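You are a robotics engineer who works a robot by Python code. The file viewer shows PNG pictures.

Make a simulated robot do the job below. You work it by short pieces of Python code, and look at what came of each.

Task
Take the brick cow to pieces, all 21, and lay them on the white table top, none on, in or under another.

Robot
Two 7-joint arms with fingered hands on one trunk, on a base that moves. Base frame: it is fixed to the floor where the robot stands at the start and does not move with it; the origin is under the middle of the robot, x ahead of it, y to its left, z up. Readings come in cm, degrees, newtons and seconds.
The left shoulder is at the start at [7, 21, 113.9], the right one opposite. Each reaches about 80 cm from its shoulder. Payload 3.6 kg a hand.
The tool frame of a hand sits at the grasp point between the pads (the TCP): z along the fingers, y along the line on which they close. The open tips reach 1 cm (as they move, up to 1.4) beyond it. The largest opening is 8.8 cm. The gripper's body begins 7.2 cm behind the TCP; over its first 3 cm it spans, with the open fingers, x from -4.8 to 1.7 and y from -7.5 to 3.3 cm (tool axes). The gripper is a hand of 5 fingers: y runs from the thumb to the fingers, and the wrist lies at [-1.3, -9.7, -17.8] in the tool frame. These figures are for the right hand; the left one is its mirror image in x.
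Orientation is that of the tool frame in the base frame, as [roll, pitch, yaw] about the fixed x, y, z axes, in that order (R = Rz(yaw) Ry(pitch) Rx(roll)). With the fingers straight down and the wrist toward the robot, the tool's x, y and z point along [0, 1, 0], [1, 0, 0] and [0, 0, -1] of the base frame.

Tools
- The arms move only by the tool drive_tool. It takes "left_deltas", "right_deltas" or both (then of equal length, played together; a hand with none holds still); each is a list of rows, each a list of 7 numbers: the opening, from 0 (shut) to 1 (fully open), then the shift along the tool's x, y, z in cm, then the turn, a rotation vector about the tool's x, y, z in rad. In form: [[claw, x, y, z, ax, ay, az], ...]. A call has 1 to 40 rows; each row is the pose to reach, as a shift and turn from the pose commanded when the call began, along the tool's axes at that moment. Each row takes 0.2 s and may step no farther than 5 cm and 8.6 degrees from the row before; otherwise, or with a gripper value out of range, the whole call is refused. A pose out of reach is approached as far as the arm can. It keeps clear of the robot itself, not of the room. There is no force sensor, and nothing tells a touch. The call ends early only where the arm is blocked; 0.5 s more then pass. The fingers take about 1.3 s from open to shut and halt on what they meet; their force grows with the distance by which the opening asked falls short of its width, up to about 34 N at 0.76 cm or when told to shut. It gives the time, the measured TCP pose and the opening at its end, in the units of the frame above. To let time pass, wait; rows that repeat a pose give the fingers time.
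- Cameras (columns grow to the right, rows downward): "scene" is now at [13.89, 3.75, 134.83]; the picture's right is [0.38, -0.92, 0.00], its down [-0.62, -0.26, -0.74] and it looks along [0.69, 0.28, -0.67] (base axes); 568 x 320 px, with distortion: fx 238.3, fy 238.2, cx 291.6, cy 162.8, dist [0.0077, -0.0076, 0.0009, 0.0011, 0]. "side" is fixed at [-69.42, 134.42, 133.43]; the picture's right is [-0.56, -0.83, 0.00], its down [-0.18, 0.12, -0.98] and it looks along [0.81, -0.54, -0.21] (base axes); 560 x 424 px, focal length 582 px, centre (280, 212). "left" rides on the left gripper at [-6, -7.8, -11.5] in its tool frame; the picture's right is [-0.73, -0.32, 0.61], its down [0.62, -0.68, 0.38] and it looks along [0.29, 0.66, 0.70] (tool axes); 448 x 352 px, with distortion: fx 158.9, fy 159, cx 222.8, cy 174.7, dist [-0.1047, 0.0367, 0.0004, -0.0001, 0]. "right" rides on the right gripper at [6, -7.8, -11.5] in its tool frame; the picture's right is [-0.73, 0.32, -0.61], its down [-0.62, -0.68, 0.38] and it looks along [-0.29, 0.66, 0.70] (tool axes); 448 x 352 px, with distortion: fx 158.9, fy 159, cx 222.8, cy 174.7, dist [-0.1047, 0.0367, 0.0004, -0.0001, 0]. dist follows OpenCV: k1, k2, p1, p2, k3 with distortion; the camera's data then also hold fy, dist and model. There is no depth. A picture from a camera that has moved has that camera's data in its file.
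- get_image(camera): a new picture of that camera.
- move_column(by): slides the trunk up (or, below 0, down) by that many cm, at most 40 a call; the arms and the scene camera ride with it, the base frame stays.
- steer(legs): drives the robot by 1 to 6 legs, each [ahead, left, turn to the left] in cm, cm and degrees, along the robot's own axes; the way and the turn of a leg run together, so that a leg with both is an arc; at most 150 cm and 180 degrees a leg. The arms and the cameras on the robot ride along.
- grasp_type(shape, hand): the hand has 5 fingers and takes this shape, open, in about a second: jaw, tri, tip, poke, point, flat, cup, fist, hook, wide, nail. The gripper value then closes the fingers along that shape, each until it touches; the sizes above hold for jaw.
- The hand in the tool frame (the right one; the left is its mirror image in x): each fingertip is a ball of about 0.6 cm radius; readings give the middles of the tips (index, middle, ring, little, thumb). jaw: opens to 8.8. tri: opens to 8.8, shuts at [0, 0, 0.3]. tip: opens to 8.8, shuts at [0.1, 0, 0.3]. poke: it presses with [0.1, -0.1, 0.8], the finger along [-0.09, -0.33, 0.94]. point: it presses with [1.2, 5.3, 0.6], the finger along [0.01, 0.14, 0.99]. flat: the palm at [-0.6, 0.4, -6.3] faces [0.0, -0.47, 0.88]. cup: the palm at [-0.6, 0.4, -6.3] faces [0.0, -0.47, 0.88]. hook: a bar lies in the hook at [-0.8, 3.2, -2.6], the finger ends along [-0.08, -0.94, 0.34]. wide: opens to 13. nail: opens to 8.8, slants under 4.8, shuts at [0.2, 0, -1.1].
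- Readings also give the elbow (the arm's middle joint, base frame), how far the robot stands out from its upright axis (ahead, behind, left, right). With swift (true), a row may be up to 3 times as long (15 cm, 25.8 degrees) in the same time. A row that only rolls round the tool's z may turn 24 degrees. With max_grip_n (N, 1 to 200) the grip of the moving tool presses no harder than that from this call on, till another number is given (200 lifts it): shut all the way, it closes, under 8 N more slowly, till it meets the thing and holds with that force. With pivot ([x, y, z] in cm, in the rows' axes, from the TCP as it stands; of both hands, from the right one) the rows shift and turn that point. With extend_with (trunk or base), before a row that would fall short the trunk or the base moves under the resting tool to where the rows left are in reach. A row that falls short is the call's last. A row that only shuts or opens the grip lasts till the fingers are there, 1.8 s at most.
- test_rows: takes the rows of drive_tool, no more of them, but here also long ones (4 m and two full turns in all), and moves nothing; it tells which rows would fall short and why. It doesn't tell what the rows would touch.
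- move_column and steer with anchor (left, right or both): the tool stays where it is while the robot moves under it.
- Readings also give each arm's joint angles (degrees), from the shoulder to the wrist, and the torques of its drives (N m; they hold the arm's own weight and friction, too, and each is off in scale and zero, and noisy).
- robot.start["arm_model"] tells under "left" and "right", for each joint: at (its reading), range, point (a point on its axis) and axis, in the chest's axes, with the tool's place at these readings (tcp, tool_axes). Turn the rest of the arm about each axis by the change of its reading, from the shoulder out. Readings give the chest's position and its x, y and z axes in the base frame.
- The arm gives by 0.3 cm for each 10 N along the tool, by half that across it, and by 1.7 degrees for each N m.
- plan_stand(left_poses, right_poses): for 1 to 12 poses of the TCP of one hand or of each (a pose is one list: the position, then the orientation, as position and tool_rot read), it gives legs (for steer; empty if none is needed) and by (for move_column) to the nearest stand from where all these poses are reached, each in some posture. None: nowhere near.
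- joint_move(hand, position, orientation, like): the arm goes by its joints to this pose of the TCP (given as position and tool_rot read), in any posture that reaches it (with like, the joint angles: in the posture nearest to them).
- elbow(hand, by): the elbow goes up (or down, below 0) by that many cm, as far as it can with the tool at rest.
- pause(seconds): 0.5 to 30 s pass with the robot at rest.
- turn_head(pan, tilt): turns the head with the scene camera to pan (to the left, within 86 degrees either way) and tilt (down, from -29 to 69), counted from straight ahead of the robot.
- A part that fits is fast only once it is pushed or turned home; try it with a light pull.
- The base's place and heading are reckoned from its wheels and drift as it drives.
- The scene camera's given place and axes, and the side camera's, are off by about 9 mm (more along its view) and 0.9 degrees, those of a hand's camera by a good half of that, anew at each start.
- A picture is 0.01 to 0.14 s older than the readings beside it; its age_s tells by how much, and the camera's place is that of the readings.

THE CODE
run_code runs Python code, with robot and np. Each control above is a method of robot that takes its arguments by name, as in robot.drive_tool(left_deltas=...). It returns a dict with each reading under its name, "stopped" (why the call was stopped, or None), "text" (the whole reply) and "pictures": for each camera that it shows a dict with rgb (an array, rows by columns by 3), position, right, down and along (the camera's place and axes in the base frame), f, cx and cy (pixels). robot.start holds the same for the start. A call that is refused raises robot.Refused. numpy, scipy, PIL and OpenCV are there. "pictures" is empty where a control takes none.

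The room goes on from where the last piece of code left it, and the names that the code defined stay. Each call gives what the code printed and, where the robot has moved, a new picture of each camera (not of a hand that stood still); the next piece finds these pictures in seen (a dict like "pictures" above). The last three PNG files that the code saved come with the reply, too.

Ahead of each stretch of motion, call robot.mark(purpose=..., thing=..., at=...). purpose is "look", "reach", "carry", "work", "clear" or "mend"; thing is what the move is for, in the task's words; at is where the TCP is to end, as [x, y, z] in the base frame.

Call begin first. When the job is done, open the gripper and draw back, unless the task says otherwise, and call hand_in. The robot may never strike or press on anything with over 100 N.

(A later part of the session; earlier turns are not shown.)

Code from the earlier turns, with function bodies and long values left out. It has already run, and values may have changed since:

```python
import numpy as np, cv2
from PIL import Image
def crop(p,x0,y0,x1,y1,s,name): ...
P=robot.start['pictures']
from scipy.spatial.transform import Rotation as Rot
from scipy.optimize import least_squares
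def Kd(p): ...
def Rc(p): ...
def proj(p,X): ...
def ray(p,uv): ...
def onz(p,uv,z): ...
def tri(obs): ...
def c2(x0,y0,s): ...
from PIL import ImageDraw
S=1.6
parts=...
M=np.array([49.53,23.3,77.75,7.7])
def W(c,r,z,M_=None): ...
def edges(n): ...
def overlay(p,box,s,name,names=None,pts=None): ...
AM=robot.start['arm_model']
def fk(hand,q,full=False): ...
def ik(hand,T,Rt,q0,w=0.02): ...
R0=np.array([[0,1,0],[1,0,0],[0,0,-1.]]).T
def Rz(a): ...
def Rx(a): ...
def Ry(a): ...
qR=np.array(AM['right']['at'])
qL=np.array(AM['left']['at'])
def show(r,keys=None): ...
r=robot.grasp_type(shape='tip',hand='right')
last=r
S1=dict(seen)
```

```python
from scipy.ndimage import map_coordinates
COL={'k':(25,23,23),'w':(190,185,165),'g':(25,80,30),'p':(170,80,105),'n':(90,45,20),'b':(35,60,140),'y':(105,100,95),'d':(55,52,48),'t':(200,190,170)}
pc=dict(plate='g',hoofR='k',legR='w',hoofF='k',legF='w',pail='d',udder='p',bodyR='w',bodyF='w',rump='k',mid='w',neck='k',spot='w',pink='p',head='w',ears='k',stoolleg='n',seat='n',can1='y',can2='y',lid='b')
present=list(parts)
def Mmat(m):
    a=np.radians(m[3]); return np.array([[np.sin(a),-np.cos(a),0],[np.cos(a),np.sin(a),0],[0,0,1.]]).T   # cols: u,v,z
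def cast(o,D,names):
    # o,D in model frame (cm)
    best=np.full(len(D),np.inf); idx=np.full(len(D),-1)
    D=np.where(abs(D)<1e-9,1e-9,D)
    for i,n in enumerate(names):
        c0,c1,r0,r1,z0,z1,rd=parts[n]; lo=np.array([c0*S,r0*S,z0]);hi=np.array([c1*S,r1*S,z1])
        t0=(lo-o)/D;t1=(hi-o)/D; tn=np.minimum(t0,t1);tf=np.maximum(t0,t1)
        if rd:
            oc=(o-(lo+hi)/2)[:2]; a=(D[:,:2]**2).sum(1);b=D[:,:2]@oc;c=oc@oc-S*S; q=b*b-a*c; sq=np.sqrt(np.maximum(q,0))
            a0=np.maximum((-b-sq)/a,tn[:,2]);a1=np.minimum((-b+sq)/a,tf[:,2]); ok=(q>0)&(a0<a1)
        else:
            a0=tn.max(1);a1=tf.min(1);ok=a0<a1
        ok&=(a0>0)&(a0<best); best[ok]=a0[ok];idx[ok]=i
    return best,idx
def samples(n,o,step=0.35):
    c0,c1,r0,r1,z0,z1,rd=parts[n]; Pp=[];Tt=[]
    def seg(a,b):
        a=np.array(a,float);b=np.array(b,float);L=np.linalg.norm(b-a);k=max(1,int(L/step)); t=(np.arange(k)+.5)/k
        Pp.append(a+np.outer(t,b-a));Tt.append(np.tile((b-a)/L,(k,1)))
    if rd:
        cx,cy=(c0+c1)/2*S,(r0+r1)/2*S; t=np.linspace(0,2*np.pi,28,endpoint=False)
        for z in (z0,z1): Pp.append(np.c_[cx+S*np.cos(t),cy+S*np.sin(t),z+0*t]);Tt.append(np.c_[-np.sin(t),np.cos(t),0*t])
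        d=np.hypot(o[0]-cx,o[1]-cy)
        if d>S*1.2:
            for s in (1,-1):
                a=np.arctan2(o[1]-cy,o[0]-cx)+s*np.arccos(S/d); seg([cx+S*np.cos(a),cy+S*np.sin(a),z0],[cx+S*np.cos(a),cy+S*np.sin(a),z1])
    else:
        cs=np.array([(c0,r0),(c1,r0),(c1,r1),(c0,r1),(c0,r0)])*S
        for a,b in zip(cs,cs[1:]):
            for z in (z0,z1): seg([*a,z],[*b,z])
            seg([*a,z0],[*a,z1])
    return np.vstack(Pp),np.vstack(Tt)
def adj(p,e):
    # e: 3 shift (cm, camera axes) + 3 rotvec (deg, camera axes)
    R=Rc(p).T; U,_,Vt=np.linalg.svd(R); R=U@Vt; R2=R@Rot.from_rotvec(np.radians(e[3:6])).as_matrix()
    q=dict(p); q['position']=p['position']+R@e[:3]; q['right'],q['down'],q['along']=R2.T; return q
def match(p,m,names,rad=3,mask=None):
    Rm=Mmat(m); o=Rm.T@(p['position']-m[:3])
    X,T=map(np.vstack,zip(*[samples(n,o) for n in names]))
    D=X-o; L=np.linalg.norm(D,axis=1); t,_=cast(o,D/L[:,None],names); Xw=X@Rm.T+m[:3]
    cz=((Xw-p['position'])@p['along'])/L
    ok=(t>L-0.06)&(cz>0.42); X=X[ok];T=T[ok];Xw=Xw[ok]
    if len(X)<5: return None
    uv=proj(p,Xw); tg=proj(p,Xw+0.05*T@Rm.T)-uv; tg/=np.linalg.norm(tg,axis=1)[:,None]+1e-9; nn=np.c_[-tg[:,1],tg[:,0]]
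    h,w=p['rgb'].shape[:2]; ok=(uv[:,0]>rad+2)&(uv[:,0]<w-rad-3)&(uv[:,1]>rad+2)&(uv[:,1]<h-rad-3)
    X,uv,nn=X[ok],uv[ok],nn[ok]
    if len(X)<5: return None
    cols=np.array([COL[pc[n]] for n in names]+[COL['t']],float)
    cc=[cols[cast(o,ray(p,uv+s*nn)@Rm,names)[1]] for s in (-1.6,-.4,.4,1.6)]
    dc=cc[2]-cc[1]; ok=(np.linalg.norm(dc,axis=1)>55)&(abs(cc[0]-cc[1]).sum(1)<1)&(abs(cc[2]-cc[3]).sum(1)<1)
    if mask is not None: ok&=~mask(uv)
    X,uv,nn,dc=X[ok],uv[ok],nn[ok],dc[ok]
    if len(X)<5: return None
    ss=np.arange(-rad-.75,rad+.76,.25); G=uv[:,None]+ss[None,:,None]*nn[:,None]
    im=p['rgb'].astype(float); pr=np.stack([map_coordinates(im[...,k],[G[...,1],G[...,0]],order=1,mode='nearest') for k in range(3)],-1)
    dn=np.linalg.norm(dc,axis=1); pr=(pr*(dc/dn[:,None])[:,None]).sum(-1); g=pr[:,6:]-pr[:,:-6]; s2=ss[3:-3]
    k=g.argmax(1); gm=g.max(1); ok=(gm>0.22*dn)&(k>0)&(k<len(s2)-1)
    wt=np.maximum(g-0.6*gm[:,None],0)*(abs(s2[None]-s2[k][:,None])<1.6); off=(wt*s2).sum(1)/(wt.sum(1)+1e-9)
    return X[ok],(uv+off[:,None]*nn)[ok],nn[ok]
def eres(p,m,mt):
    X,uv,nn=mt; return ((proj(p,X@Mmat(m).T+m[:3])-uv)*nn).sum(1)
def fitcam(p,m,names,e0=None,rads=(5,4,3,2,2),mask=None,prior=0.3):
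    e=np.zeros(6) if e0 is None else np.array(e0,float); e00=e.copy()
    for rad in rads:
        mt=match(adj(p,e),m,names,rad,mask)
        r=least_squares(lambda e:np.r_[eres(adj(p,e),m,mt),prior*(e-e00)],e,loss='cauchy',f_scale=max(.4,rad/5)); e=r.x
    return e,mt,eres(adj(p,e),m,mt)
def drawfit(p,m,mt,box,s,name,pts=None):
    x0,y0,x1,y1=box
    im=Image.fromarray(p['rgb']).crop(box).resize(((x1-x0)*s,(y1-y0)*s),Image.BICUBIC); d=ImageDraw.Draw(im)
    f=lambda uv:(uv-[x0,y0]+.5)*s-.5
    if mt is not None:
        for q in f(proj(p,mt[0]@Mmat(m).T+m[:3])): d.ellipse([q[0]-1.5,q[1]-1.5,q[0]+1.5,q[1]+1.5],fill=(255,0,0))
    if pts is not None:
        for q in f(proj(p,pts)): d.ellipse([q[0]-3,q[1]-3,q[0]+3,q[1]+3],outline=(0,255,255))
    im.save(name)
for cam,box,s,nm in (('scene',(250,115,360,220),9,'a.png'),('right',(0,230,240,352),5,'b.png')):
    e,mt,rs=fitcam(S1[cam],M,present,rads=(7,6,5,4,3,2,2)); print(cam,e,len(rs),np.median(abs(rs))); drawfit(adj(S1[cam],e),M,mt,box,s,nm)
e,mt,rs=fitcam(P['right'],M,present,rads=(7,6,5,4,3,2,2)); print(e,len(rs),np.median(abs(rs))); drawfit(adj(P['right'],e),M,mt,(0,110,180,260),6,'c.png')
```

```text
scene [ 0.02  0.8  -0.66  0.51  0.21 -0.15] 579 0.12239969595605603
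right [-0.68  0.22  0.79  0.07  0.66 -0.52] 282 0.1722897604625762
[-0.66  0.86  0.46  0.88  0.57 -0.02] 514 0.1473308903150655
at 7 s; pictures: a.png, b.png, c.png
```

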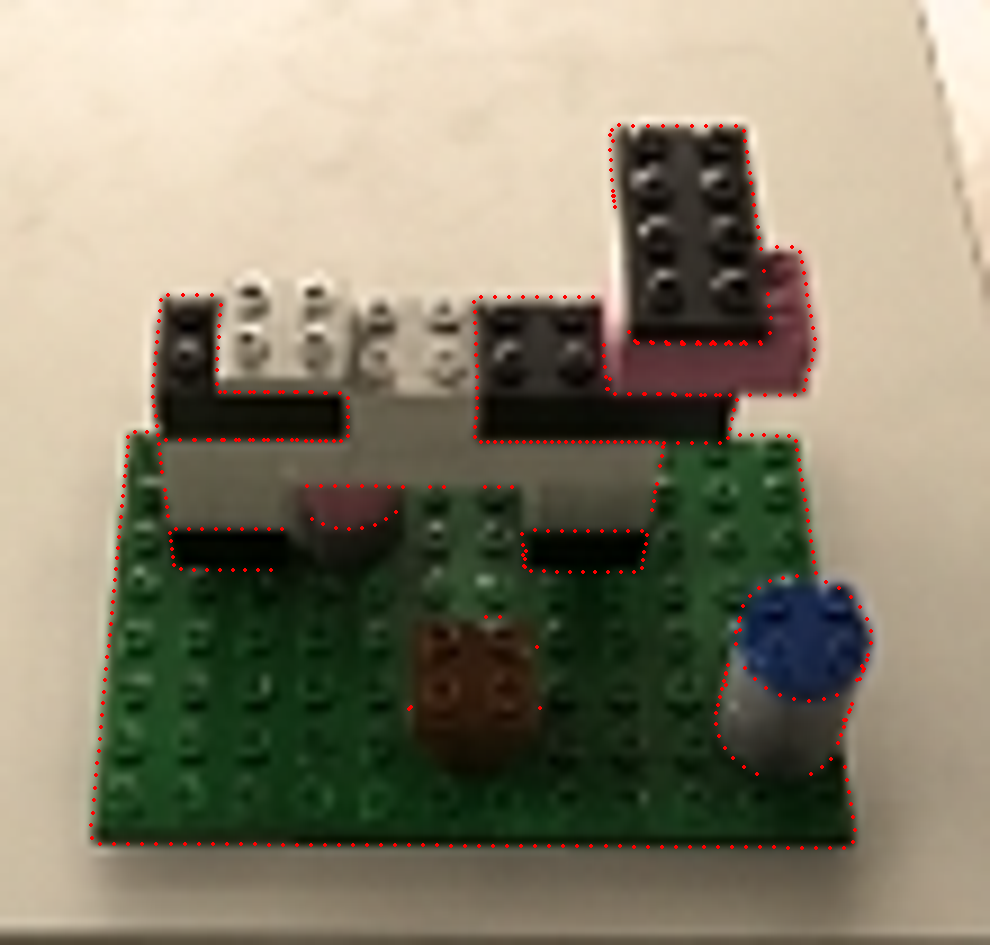

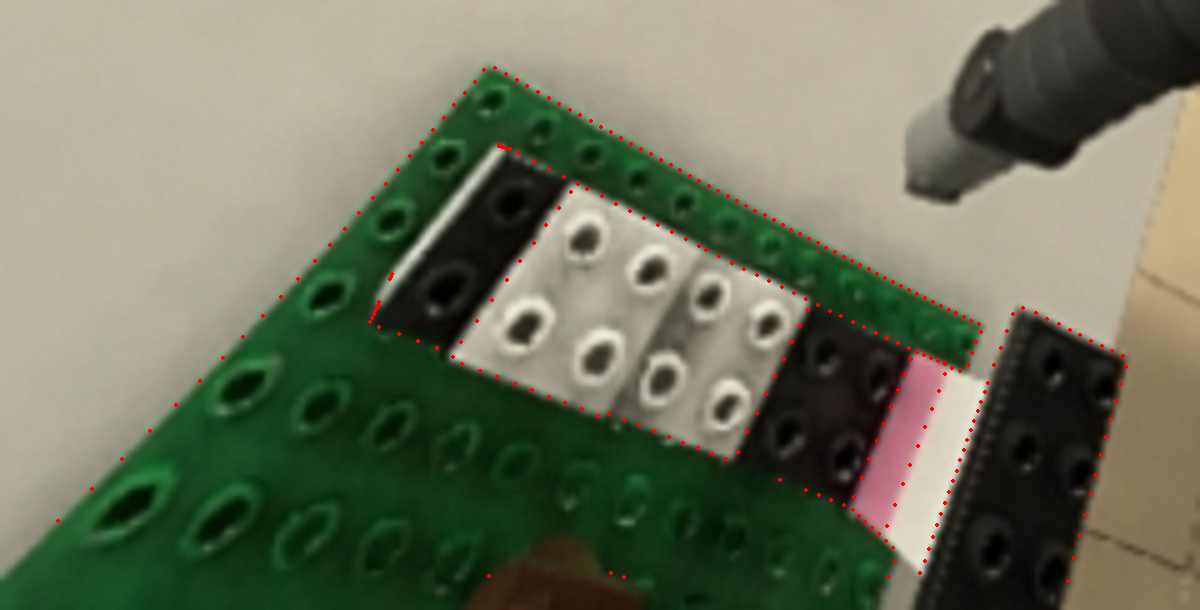

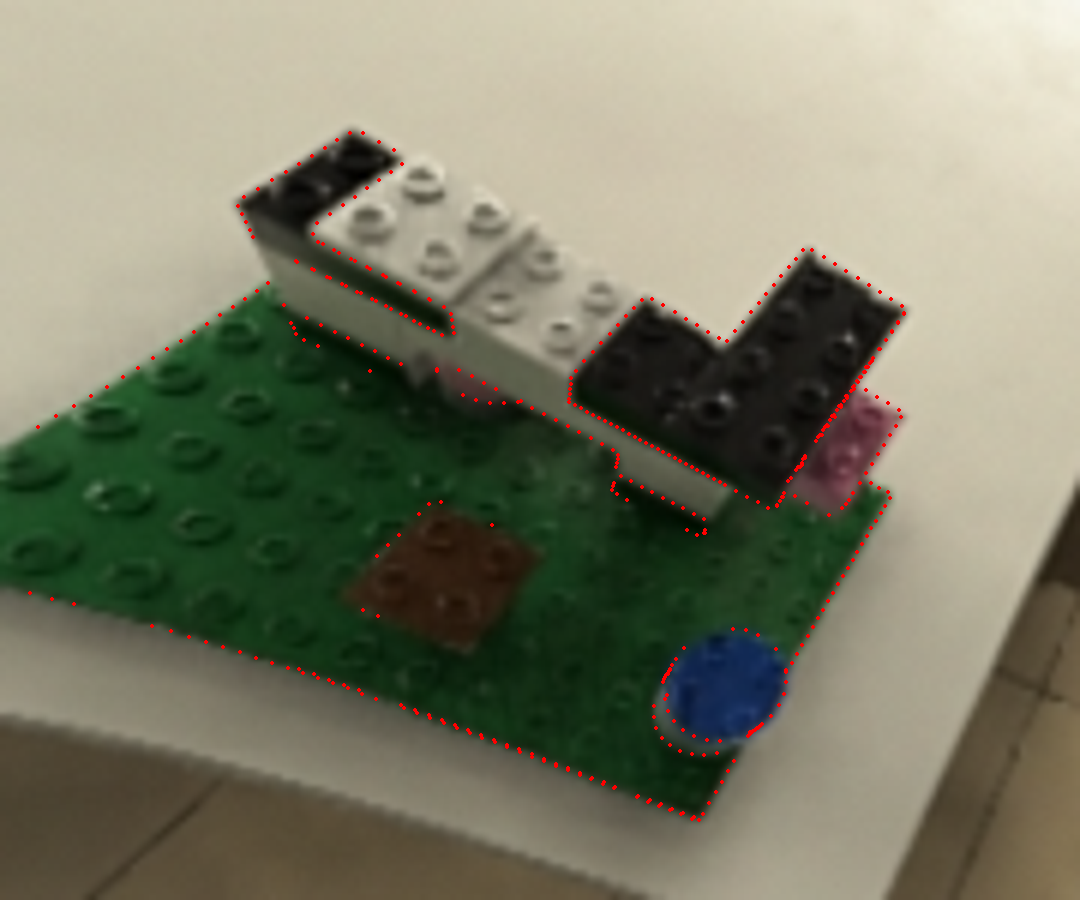

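```python
E={'scene':np.zeros(6),'right':np.zeros(6),'left':np.zeros(6)}
def cam(pics,k): return adj(pics[k],E[k])
OBS=[]   # (cam name, picture, matches, epoch)
MS=[M.copy()]
def addobs(k,p,names=None,ep=-1,mask=None,rads=(6,5,4,3,2,2)):
    ep=ep%len(MS); e,mt,rs=fitcam(p,MS[ep],present if names is None else names,e0=E[k],rads=rads,mask=mask)
    good=abs(rs)<0.8; mt=tuple(a[good] for a in mt); OBS.append((k,p,mt,ep)); print(k,'fit',e-E[k],'n',good.sum(),len(rs),'med %.2f'%np.median(abs(rs))); return e,mt
TIPS=[]  # (cam name, picture, world point, uv, sigma)
def bundle():
    global M
    ks=list(E); n=len(MS)
    def un(x): return {k:x[6*i:6*i+6] for i,k in enumerate(ks)},[np.r_[x[19+3*j],x[20+3*j],x[18],x[21+3*j]] for j in range(n)],x[19+3*n:].reshape(-1,6)
    def f(x):
        e,ms,d=un(x); r=[]
        for k in ks: r.append(e[k]/(np.array([.6,.6,.9,.6,.6,.6]) if k=='scene' else np.array([.35,.35,.45,.35,.35,.35])))
        for i,(k,p,mt,ep) in enumerate(OBS):
            r.append(eres(adj(p,e[k]+d[i]),ms[ep],mt)/(0.25*np.sqrt(max(1,len(mt[0])/30)))); r.append(d[i]/np.array([.05,.05,.05,.12,.12,.12]))
        for k,p,X,uv,sg in TIPS: r.append((proj(adj(p,e[k]),X)[0]-uv)/sg)
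        return np.concatenate(r)
    x0=np.r_[np.concatenate([E[k] for k in ks]),MS[-1][2],np.concatenate([m[[0,1,3]] for m in MS]),np.zeros(6*len(OBS))]
    s=least_squares(f,x0); e,ms,d=un(s.x); sd=np.sqrt(np.diag(np.linalg.pinv(s.jac.T@s.jac)))
    for k in ks: E[k]=e[k].copy(); print(k,E[k])
    MS[:]=ms; M=MS[-1].copy(); print('M',M,'sd z',sd[18].round(2),sd[19+3*(n-1):19+3*n],'cost',round(s.cost,1),'max d',abs(d).max(0))
addobs('scene',S1['scene']);addobs('right',S1['right']);bundle()

def rot_of(r,h): return Rot.from_euler('xyz',r[h+'_tool_rot'],degrees=True).as_matrix()
def tips_w(r,h): return np.array(r[h+'_position'])+np.array(r[h+'_fingertips'])@rot_of(r,h).T
def tomodel(X): return (np.array(X)-M[:3])@Mmat(M)/[S,S,1]
cmd={h:[np.array(last[h+'_position'],float),rot_of(last,h),1.0] for h in ('left','right')}
def ori(tilt,yaw=0,pitch=0): return Rz(M[3]+yaw)@Rx(tilt)@Ry(pitch)@R0
def claw(w): return float(np.clip(w/8.8,0,1))
def wp(p=None,R=None,c=None,v=4.0,n=None): return dict(p=p,R=R,c=c,v=v,n=n)
def track(h,wps):
    p,R,c=cmd[h]; out=[]
    for w in wps:
        p2=p if w['p'] is None else np.array(w['p'],float); R2=R if w['R'] is None else w['R']; c2_=c if w['c'] is None else w['c']
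        rv=Rot.from_matrix(R.T@R2).as_rotvec()
        n=w['n'] or max(1,int(np.ceil(max(np.linalg.norm(p2-p)/w['v'],np.degrees(np.linalg.norm(rv))/8.0)-1e-6)))
        for i in range(1,n+1):
            t=i/n; out.append([p+(p2-p)*t,R@Rot.from_rotvec(rv*t).as_matrix(),c+(c2_-c)*t])
        p,R,c=p2,R2,c2_
    return out
def rows_of(h,tr):
    p0,Ra,_=cmd[h]; return [[float(c),*map(float,Ra.T@(p-p0)),*map(float,Rot.from_matrix(Ra.T@R).as_rotvec())] for p,R,c in tr]
def state(r,hands=('left','right')):
    for h in hands:
        p=np.array(r[h+'_position']); er=np.degrees(Rot.from_matrix(rot_of(r,h)@cmd[h][1].T).as_rotvec())@Mmat(M)
        print(h,'model',tomodel(p),'err(u,v,z)',(p-cmd[h][0])@Mmat(M),'rot',er.round(1),'w',r[h+'_grip_width'],'tips',r[h+'_fingertips'][0],r[h+'_fingertips'][4],'q',np.round(r[h+'_joint angles']),'tau',r[h+'_joint torques'])
def go(left=None,right=None,test=False,quiet=False,**kw):
    global last
    trs={h:track(h,w) for h,w in (('left',left),('right',right)) if w}
    n=max(map(len,trs.values()))
    for h in trs: trs[h]+= [trs[h][-1]]*(n-len(trs[h]))
    args={h+'_deltas':rows_of(h,t) for h,t in trs.items()}
    if test:
        r=robot.test_rows(**args); print(n,'rows:',r['text']); return r
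    r=robot.drive_tool(**args,**kw); last=r
    for h in trs: cmd[h]=list(trs[h][-1])
    extra=[l for l in r['text'].split('\n') if not l.startswith(('clock','left_','right_','trunk tr','robot x','stands','chest','head pan'))]
    if r['stopped'] or extra: print('!!',r['stopped'],extra)
    if not quiet: state(r,trs)
    return r
def sync(h,r=None):
    r=r or last; cmd[h][0]=np.array(r[h+'_position'],float); cmd[h][1]=rot_of(r,h)
RR=ori(65);RL=ori(-20)
tR=W(9.4,6,10.35);tL=W(9,6,11.84)
wR=[wp(W(12,8,20),ori(30),claw(7)),wp(tR-6*RR[:,2],RR,claw(5))]
wL=[wp(W(1,6,22),ori(-15),claw(8.4)),wp(tL-6*RL[:,2],RL,claw(8))]
print(tomodel(cmd['right'][0]),tomodel(cmd['left'][0]))
go(wL,wR,test=True)
go(wL+[wp(tL)],wR+[wp(tR)],test=True)
```

```text
scene fit [ 0.02  0.8  -0.66  0.51  0.21 -0.15] n 555 579 med 0.12
right fit [-0.68  0.22  0.79  0.07  0.66 -0.52] n 262 282 med 0.18
scene [ 0.06  0.07 -1.26  0.33  0.26 -0.03]
right [-0.05 -0.05  0.29  0.05  0.58 -0.35]
left [-0. -0.  0.  0.  0. -0.]
M [49.61 23.24 78.59  7.57] sd z 0.36 [0.36 0.32 0.32] cost 38.7 max d [0.   0.   0.   0.01 0.07 0.04]
[ 4.04 11.67 19.35] [-20.4    0.57  23.07]
12 rows: left hand would fall short: row 11, 12 (row 11: joint 1, 2 at its end (1 is at the shoulder); short by 2.3 cm and 1.0 degrees; another posture of the arm reaches the last pose; with extend_with the robot looks for a place from which the rows are in reach)
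left fingertips at the last pose, as now bent (base frame): [[65.4, 12.6, 96.0], [60.0, 14.2, 99.5], [59.5, 15.6, 99.7], [59.3, 16.6, 100.0], [55.6, 11.4, 96.0]]
right fingertips at the last pose, as now bent (base frame): [[66.6, 5.0, 91.4], [61.9, 0.6, 92.2], [61.8, -0.6, 91.4], [61.8, -1.5, 90.7], [56.8, 3.6, 91.5]]
14 rows: left hand would fall short: row 11, 12, 13, 14 (row 11: joint 1, 2 at its end (1 is at the shoulder); short by 2.3 cm and 1.0 degrees; another posture of the arm reaches the last pose; with extend_with the robot looks for a place from which the rows are in reach)
left fingertips at the last pose, as now bent (base frame): [[65.7, 10.6, 90.3], [60.3, 12.1, 93.9], [59.8, 13.5, 94.1], [59.5, 14.6, 94.3], [55.9, 9.4, 90.4]]
right fingertips at the last pose, as now bent (base frame): [[65.9, 10.4, 88.9], [61.2, 6.0, 89.7], [61.1, 4.8, 88.8], [61.1, 3.9, 88.1], [56.1, 9.0, 88.9]]
at 7 s; pictures: scene, side
```

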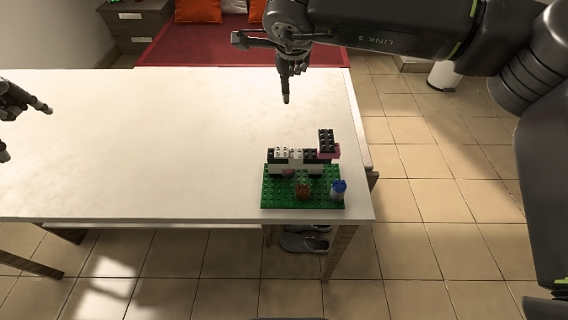

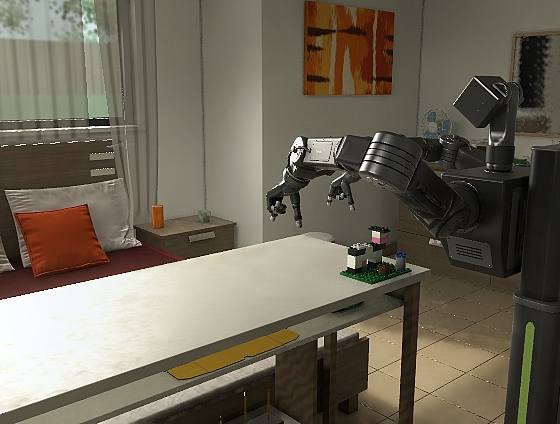

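```python
def tochest(p,R,r=None):
    r=r or last; A=np.array(r['chest axes']).T; return A.T@(p-np.array(r['chest position'])),A.T@R
def ikw(h,p,R,q0): 
    T,Rt=tochest(p,R); return ik(h,T,Rt,np.array(q0,float))
q0=[55,29,-83,115,17,-60,110]
for c,r_,z,t in [(4,6,19,-20),(7.7,6,17.5,-20),(9,6,11.8,-20),(9,6,8.6,-45),(7,6,6.7,-20),(2,6,1,-40),(11,2,1,-45),(11,2,2.6,-65),(-5,2,0.3,-20),(-15,2,0.3,-40),(-5,15,.3,-40),(-15,15,.3,-20),(4,16,.3,-20)]:
    q,e,mg=ikw('left',W(c,r_,z),ori(t),q0); print((c,r_,z,t),np.round(q),round(e,2),round(mg), 'elbow',fk('left',q,True)[2][3])
q0=last['right_joint angles']
for c,r_,z,t in [(12,8,20,30),(12.8,6,12.9,65),(9.4,6,10.3,65),(9,6,8.6,45),(7,6,6.7,20),(2,6,1,40),(11,2,1,45),(6,2,2.6,40),(13,20,0.3,40),(1,20,0.3,40),(1,13,.3,40),(13,13,.3,40)]:
    q,e,mg=ikw('right',W(c,r_,z),ori(t),q0); print((c,r_,z,t),np.round(q),round(e,2),round(mg), 'elbow',fk('right',q,True)[2][3])
```

```text
(4, 6, 19, -20) [ 118.   34. -107.  121.   70.  -60.  103.] 0.0 21 elbow [30.89 35.79 12.08]
(7.7, 6, 17.5, -20) [ 117.   22. -108.  116.   68.  -59.  111.] 0.0 22 elbow [33.3  29.89 12.84]
(9, 6, 11.8, -20) [ 109.   18. -109.  114.   58.  -61.  117.] 0.0 20 elbow [35.52 27.6   8.81]
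(9, 6, 8.6, -45) [ 67.  32. -80. 119.  31. -57. 110.] 0.0 24 elbow [ 32.3   34.63 -10.32]
(7, 6, 6.7, -20) [  98.   24. -108.  117.   46.  -62.  115.] 0.0 19 elbow [35.69 30.93  3.36]
(2, 6, 1, -40) [ 47.  48. -69. 121.  32. -47.  91.] 0.0 23 elbow [ 24.    41.9  -14.43]
(11, 2, 1, -45) [ 42.  25. -74. 122.  11. -63. 105.] 0.0 18 elbow [ 26.72  31.17 -21.03]
(11, 2, 2.6, -65) [ 19.  23. -54. 121.  12. -42.  93.] 0.0 23 elbow [ 17.77  30.67 -27.  ]
(-5, 2, 0.3, -20) [ 56.  68. -81. 137.  32. -57.  88.] 0.0 7 elbow [18.81 48.26 -7.32]
(-15, 2, 0.3, -40) [-26.  58.  18. 116.  89. -48.  16.] 0.0 28 elbow [  2.62  47.46 -14.97]
(-5, 15, 0.3, -40) [ 53.  45. -60.  84.  75. -37.  41.] 0.0 44 elbow [ 26.4   40.71 -13.  ]
(-15, 15, 0.3, -20) [ 53.  54. -54.  78.  75. -49.  22.] 0.0 32 elbow [ 23.76  44.28 -10.56]
(4, 16, 0.3, -20) [ 74.  22. -86.  78.  50. -50.  73.] 0.0 31 elbow [35.11 29.93 -7.89]
(12, 8, 20, 30) [ 104.   60.  -93.  120. -104.   54. -101.] 0.0 24 elbow [ 24.25 -46.21   4.12]
(12.8, 6, 12.9, 65) [  56.   74.  -70.  124.  -98.   14. -112.] 0.0 20 elbow [ 16.4  -49.95  -5.36]
(9.4, 6, 10.3, 65) [  34.   59.  -47.  124. -122.   26.  -99.] 0.0 20 elbow [ 18.15 -46.39 -13.56]
(9, 6, 8.6, 45) [  54.   58.  -66.  127. -133.   44.  -90.] 0.0 17 elbow [ 22.48 -45.83  -9.73]
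(7, 6, 6.7, 20) [  96.   41. -108.  125. -135.   60.  -73.] 0.0 19 elbow [ 31.63 -39.26   1.93]
(2, 6, 1, 40) [  55.   35.  -78.  117. -156.   54.  -78.] 0.0 8 elbow [ 28.95 -36.54 -14.85]
(11, 2, 1, 45) [  11.   59.  -37.  133. -142.   41. -104.] 0.0 11 elbow [ 12.54 -46.49 -16.6 ]
(6, 2, 2.6, 40) [  40.   49.  -66.  135. -156.   58.  -83.] 0.0 8 elbow [ 22.04 -42.56 -16.08]
(13, 20, 0.3, 40) [  65.   31.  -68.   55.  -87.   36. -158.] 0.0 14 elbow [ 32.32 -34.48 -10.9 ]
(1, 20, 0.3, 40) [  74.    8.  -89.   46.  -98.   26. -128.] 0.0 31 elbow [ 36.36 -22.77  -8.39]
(1, 13, 0.3, 40) [  66.   25.  -83.   88. -141.   39.  -88.] 0.0 23 elbow [ 33.32 -31.57 -11.66]
(13, 13, 0.3, 40) [  67.   52.  -85.   94. -110.   25. -119.] 0.0 50 elbow [ 26.35 -43.56  -8.05]
at 7 s; pictures: none, as the robot has not moved
```

```python
robot.mark(purpose="reach",thing="cow's white head brick (to steady it)",at=list(tR))
r=go(right=wR)
robot.mark(purpose="reach",thing="cow's black ear plate",at=list(tL))
def eul(R): return [float(a) for a in Rot.from_matrix(R).as_euler('xyz',degrees=True)]
pL=tL-8.5*RL[:,2]
r=robot.joint_move(hand='left',position=[float(a) for a in pL],orientation=eul(RL),like=[112,27,-106,118,65,-60,108]); last=r
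cmd['left'][:2]=[pL,RL]; print(r['stopped']); state(r)
```

```text
!! None ["right joints allow a turn about the tool's z of: [140.0, 0.0]"]
right model [12.87  6.   12.8 ] err(u,v,z) [ 0.12 -0.   -0.08] rot [-0.2 -0.1  0.2] w 4.45 tips [0.06, 2.87, 0.4] [-0.03, -3.02, 0.26] q [  85.   75. -103.  124.  -99.    6. -108.] tau [8.42, 0.33, 7.07, 1.65, 0.07, -0.57, -0.13]
None
left model [ 7.16  5.98 19.86] err(u,v,z) [-0.03 -0.03  0.04] rot [-0.  -0.1 -0.2] w 8.68 tips [-0.05, 4.84, 0.26] [-0.01, -5.0, 0.13] q [ 114.   26. -100.  116.   69.  -66.  106.] tau [11.21, 0.86, 6.15, -1.42, -0.33, 0.15, -0.03]
right model [12.91  5.98 12.85] err(u,v,z) [ 0.17 -0.03 -0.03] rot [-0.2 -0.1  0.2] w 4.95 tips [0.01, 3.09, 0.27] [-0.01, -3.25, 0.28] q [  85.   75. -102.  124.  -98.    6. -108.] tau [8.13, -0.16, 7.42, 1.32, 0.06, -0.54, -0.16]
at 13 s; pictures: scene, right, left, side
```

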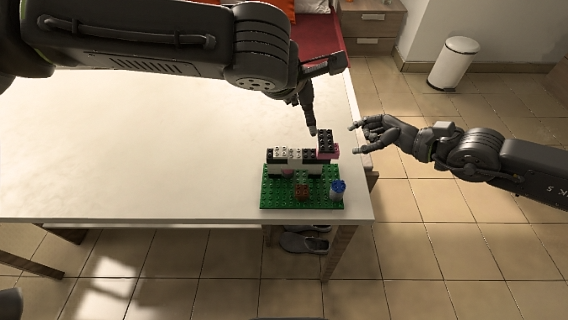

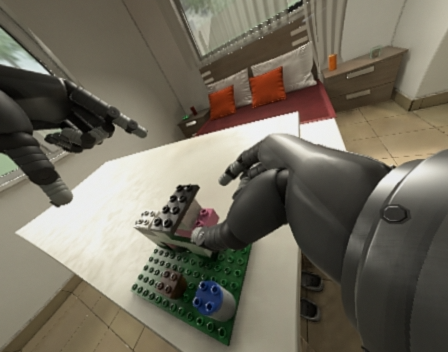

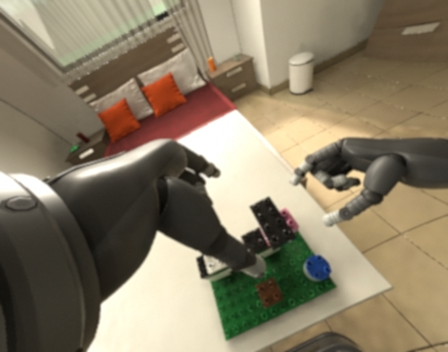

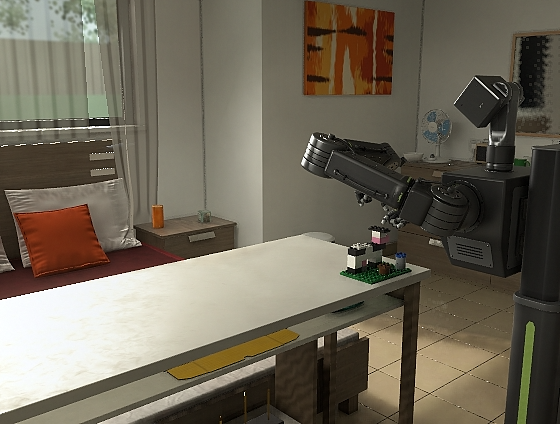

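```python
S2=dict(seen); r2=last
def polymask(*polys):
    m=np.zeros((440,600),np.uint8)
    for pl in polys: cv2.fillPoly(m,[np.array(pl,np.int32)],1)
    return lambda uv:m[np.clip(uv[:,1].astype(int),0,439),np.clip(uv[:,0].astype(int),0,599)]>0
def capsules(h,p,R,w):
    s=1 if h=='right' else -1; a=w/2+.6
    C=[((0,a,.3),(0,a+.55,-2.0),.65),((0,a+.55,-2.0),(.2,2.4+a*.42,-4.6),.85),((.2,2.4+a*.42,-4.6),(.4,2.4,-8.5),1.0),
       ((0,-a,.3),(0,-a*.8-1.1,-2.4),.75),((0,-a*.8-1.1,-2.4),(0,-a*.45-2.3,-5.3),1.0),((0,-a*.45-2.3,-5.3),(-.2,-3.2,-9),1.35),
       ((-.84,-.25,-3.54),(-1.2,3,-3.9),.8),((-2.1,-.6,-4.25),(-2.6,2.6,-4.5),.8),((-3.1,-.66,-4.7),(-3.9,1.8,-5.2),.8),
       ((-1.2,3,-3.9),(-1.2,2.5,-8.5),.9),((-3.9,1.8,-5.2),(-3.8,1.2,-8.5),.9),((-1.4,0,-8.5),(-1.3,-5,-12.5),3.0),((-1.3,-5,-12.5),(-1.3,-9.7,-17.8),4.)]
    f=lambda x:p+R@(np.array(x,float)*[s,1,1])
    return [(f(x),f(y),r) for x,y,r in C]
def handmask(p,r=None,grow=.35):
    r=r or last; m=np.zeros((440,600),np.uint8)
    for h in ('left','right'):
        for a,b,rr in capsules(h,np.array(r[h+'_position']),rot_of(r,h),r[h+'_grip_width']):
            X=a+np.linspace(0,1,10)[:,None]*(b-a); D=X-p['position']; L=np.linalg.norm(D,axis=1); z=D@p['along']
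            for x,uv,zz,l in zip(X,proj(p,X),z,L):
                if zz/l>.5: cv2.circle(m,(int(uv[0]),int(uv[1])),int((rr+grow)*p['f']/zz)+1,1,-1)
    return lambda uv:m[np.clip(uv[:,1].astype(int),0,439),np.clip(uv[:,0].astype(int),0,599)]>0
allt=np.vstack([tips_w(r2,'left'),tips_w(r2,'right')])
for k,box,s,nm in (('scene',(250,100,400,220),8,'a.png'),('right',(30,110,270,350),5,'b.png'),('left',(170,140,380,345),5,'c.png')):
    e,mt=addobs(k,S2[k],mask=handmask(cam(S2,k)),rads=(8,7,6,5,4,3,2,2)); drawfit(adj(S2[k],e),M,mt,box,s,nm)
bundle()
```

```text
scene fit [-0.03  0.28 -0.05  0.29  0.03 -0.07] n 528 557 med 0.15
right fit [ 0.22  0.55  0.39 -0.14 -0.6   0.28] n 250 285 med 0.23
left fit [ 0.  0. -0. -0.  0.  0.] n 2 9 med 1.30
scene [ 0.43  0.02 -1.39  0.44  0.39  0.03]
right [ 0.48  0.24  0.37 -0.01  0.36 -0.12]
left [ 0.35 -0.24 -0.13  0.11  0.2  -0.12]
M [49.76 22.77 78.76  7.48] sd z 0.08 [0.27 0.09 0.16] cost 79.9 max d [0.02 0.05 0.02 0.08 0.2  0.1 ]
at 13 s; pictures: a.png, b.png, c.png
```

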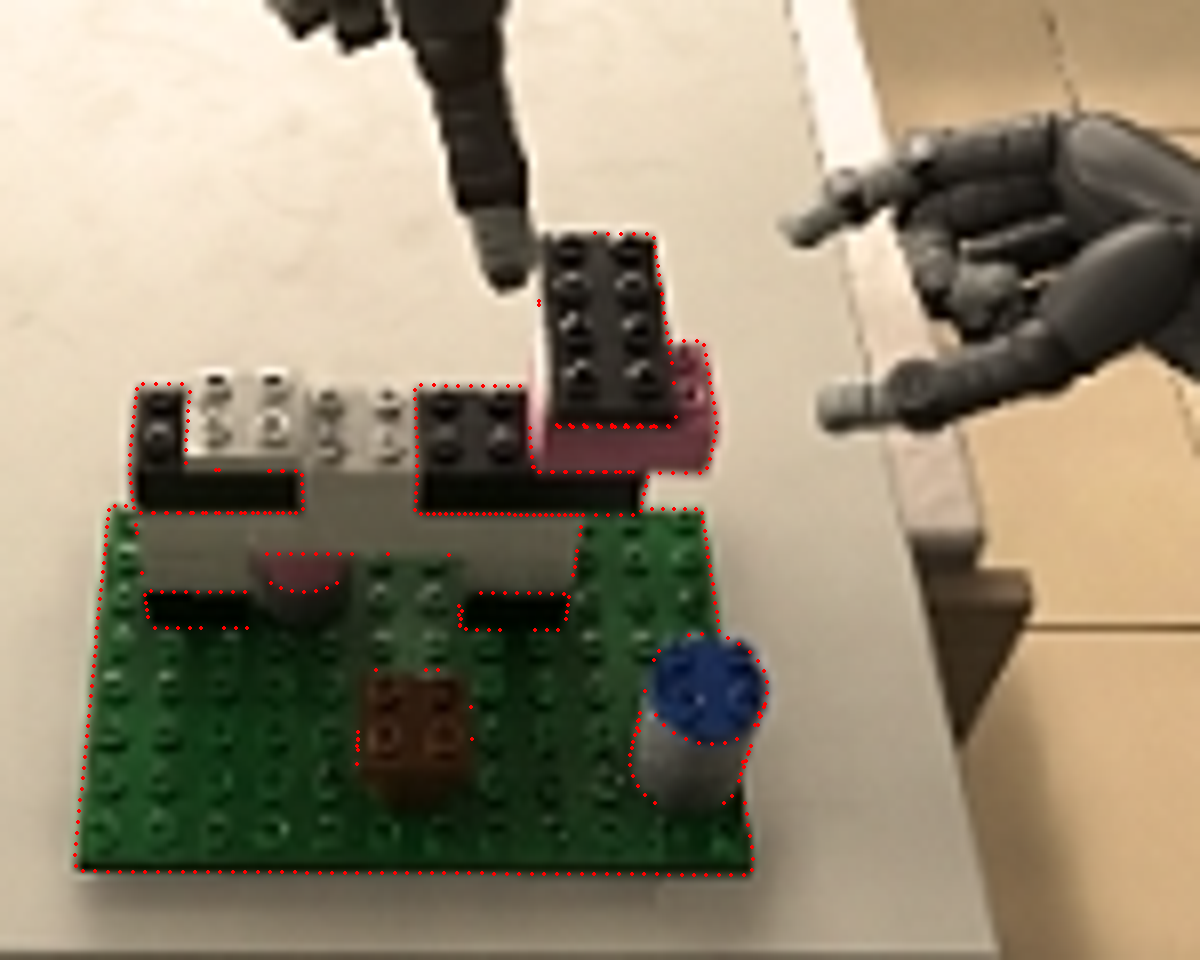

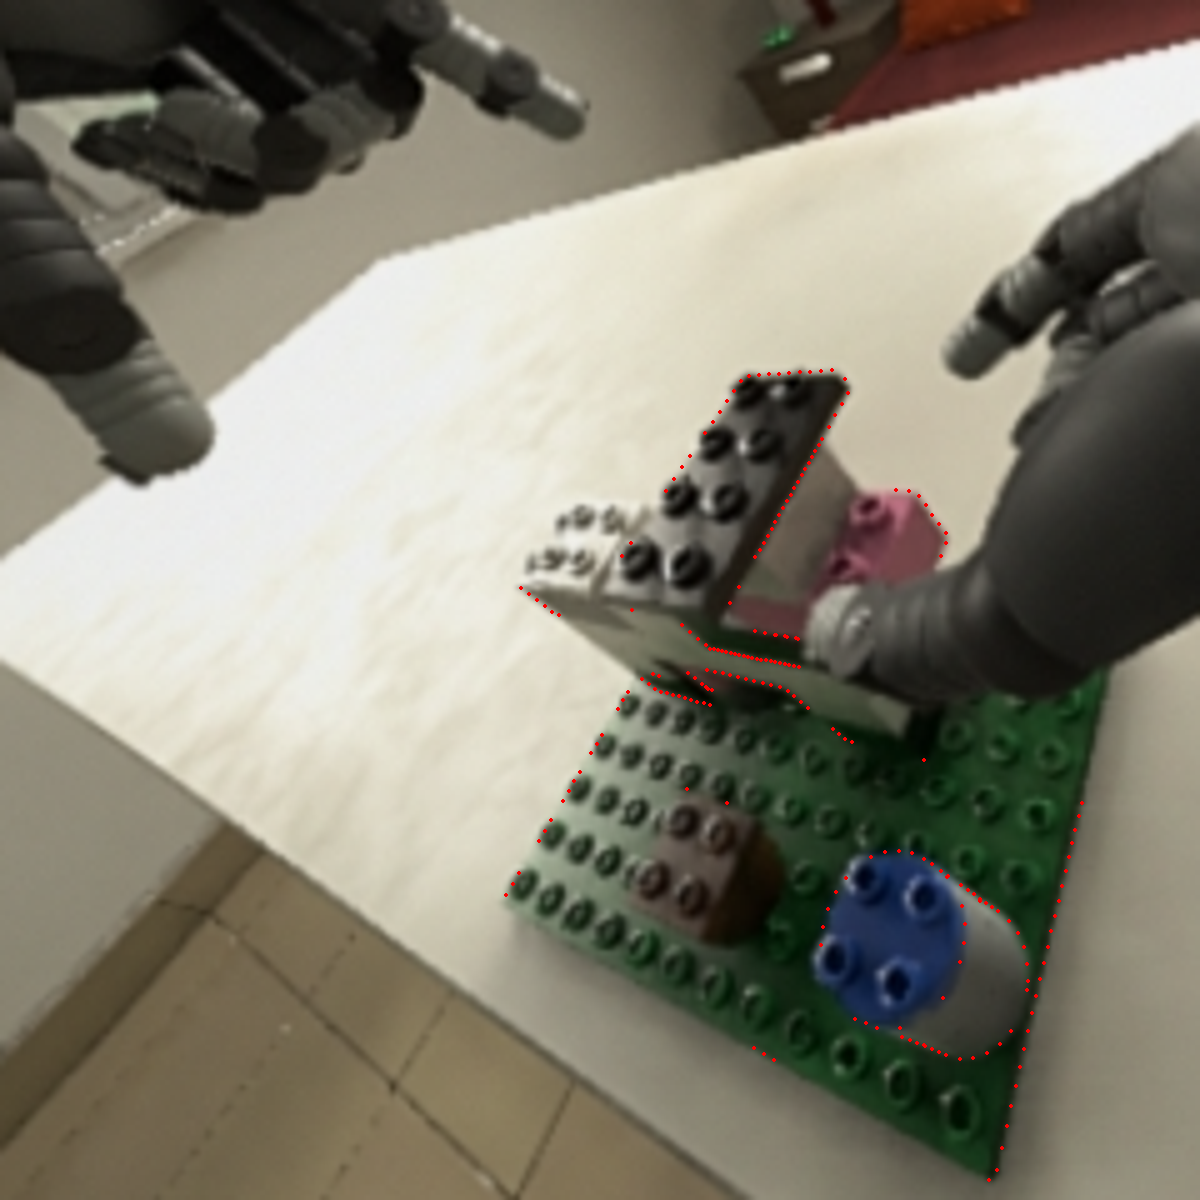

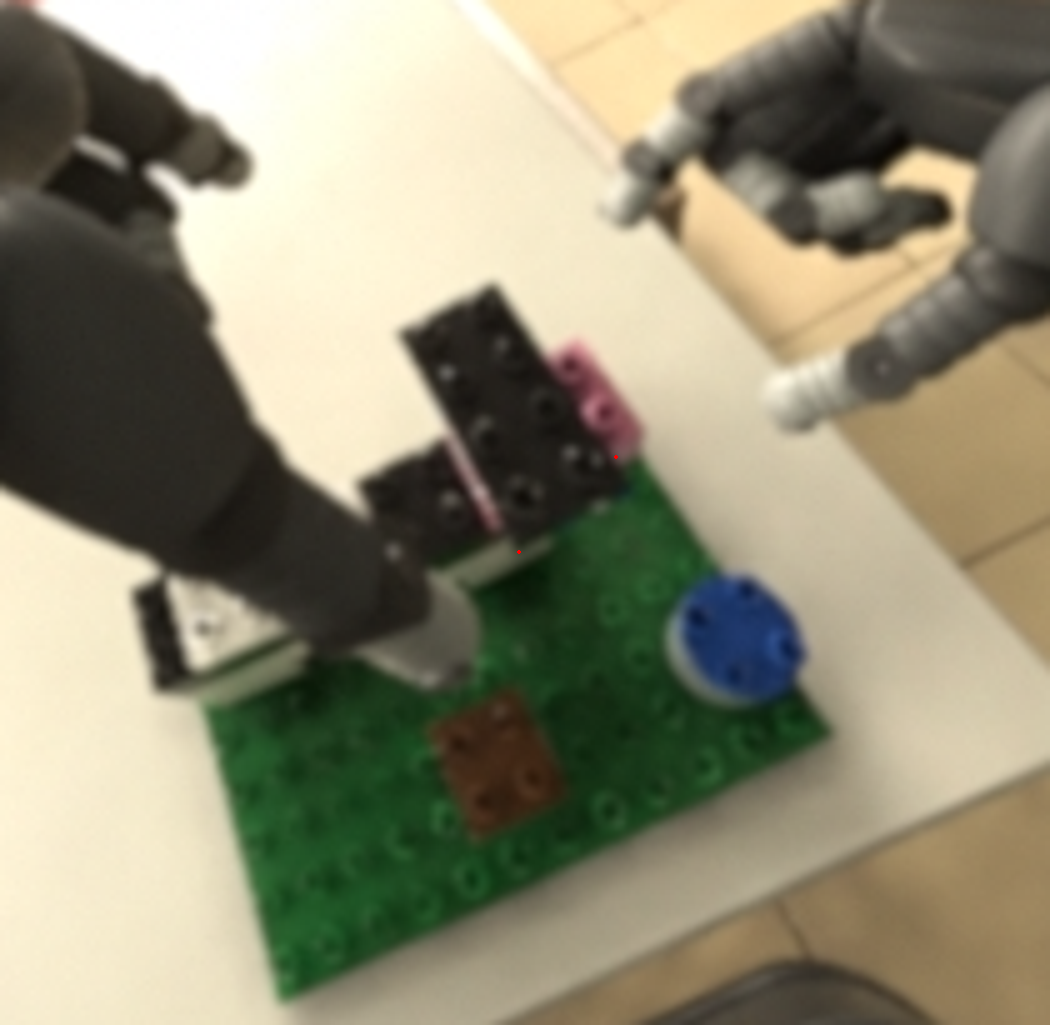

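```python
OBS.pop()
def handmask(p,k=None,r=None,grow=.3):
    r=r or last; m=np.zeros((440,600),np.uint8)
    for h in ('left','right'):
        C=capsules(h,np.array(r[h+'_position']),rot_of(r,h),r[h+'_grip_width'])
        if h==k: C=C[:-2]
        for a,b,rr in C:
            X=a+np.linspace(0,1,10)[:,None]*(b-a); D=X-p['position']; L=np.linalg.norm(D,axis=1); z=D@p['along']
            for x,uv,zz,l in zip(X,proj(p,X),z,L):
                if zz/l>.5: cv2.circle(m,(int(uv[0]),int(uv[1])),int((rr+grow)*p['f']/zz)+1,1,-1)
    return lambda uv:m[np.clip(uv[:,1].astype(int),0,439),np.clip(uv[:,0].astype(int),0,599)]>0
e,mt=addobs('left',S2['left'],mask=handmask(cam(S2,'left'),'left'),rads=(8,7,6,5,4,3,2,2))
tl,tr_=tips_w(r2,'left'),tips_w(r2,'right')
A=c2(250,100,8);B=c2(30,110,5);C=c2(170,140,5)
for k,X,uv,sg in [('scene',tl[4],A(506,266),.6),('scene',tr_[0],A(800,231),.6),('scene',tr_[4],A(842,408),.6),
  ('right',tl[0],B(563,117),1.),('right',tl[4],B(165,432),1.5),('right',tr_[0],B(968,355),1.),('right',tr_[4],B(848,628),2.),
  ('left',tl[0],C(225,165),1.5),('left',tl[4],C(440,648),2.),('left',tr_[0],C(622,203),1.),('left',tr_[4],C(792,400),1.)]:
    TIPS.append((k,S2[k],X,np.array(uv),sg))
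bundle()
for k,p,X,uv,sg in TIPS: print(k,proj(adj(p,E[k]),X)[0]-uv)
for (k,box,s,nm),o in zip((('scene',(250,100,400,220),8,'a.png'),('right',(30,110,270,350),5,'b.png'),('left',(170,140,380,345),5,'c.png')),OBS[-3:]):
    drawfit(cam(S2,k),M,o[2],box,s,nm,pts=allt)
```

```text
left fit [-0.97  0.33  0.09  1.27 -0.3   0.26] n 220 253 med 0.30
scene [ 0.45 -0.21 -1.33  0.32  0.34  0.02]
right [ 0.46  0.28  0.41 -0.02  0.3  -0.17]
left [-0.58 -0.02  0.2   0.88 -0.12  0.21]
M [49.77 22.78 78.72  7.54] sd z 0.06 [0.06 0.05 0.13] cost 136.0 max d [0.02 0.07 0.04 0.13 0.22 0.08]
scene [ 0.27 -1.3 ]
scene [0.06 0.14]
scene [-0.37  0.07]
right [-0.54  0.97]
right [-0.51  0.81]
right [-0.22  0.23]
right [-1.47  1.64]
left [2.2 0.8]
left [-2.11 -6.99]
left [0.11 1.85]
left [-0.86  0.79]
at 13 s; pictures: a.png, b.png, c.png
```

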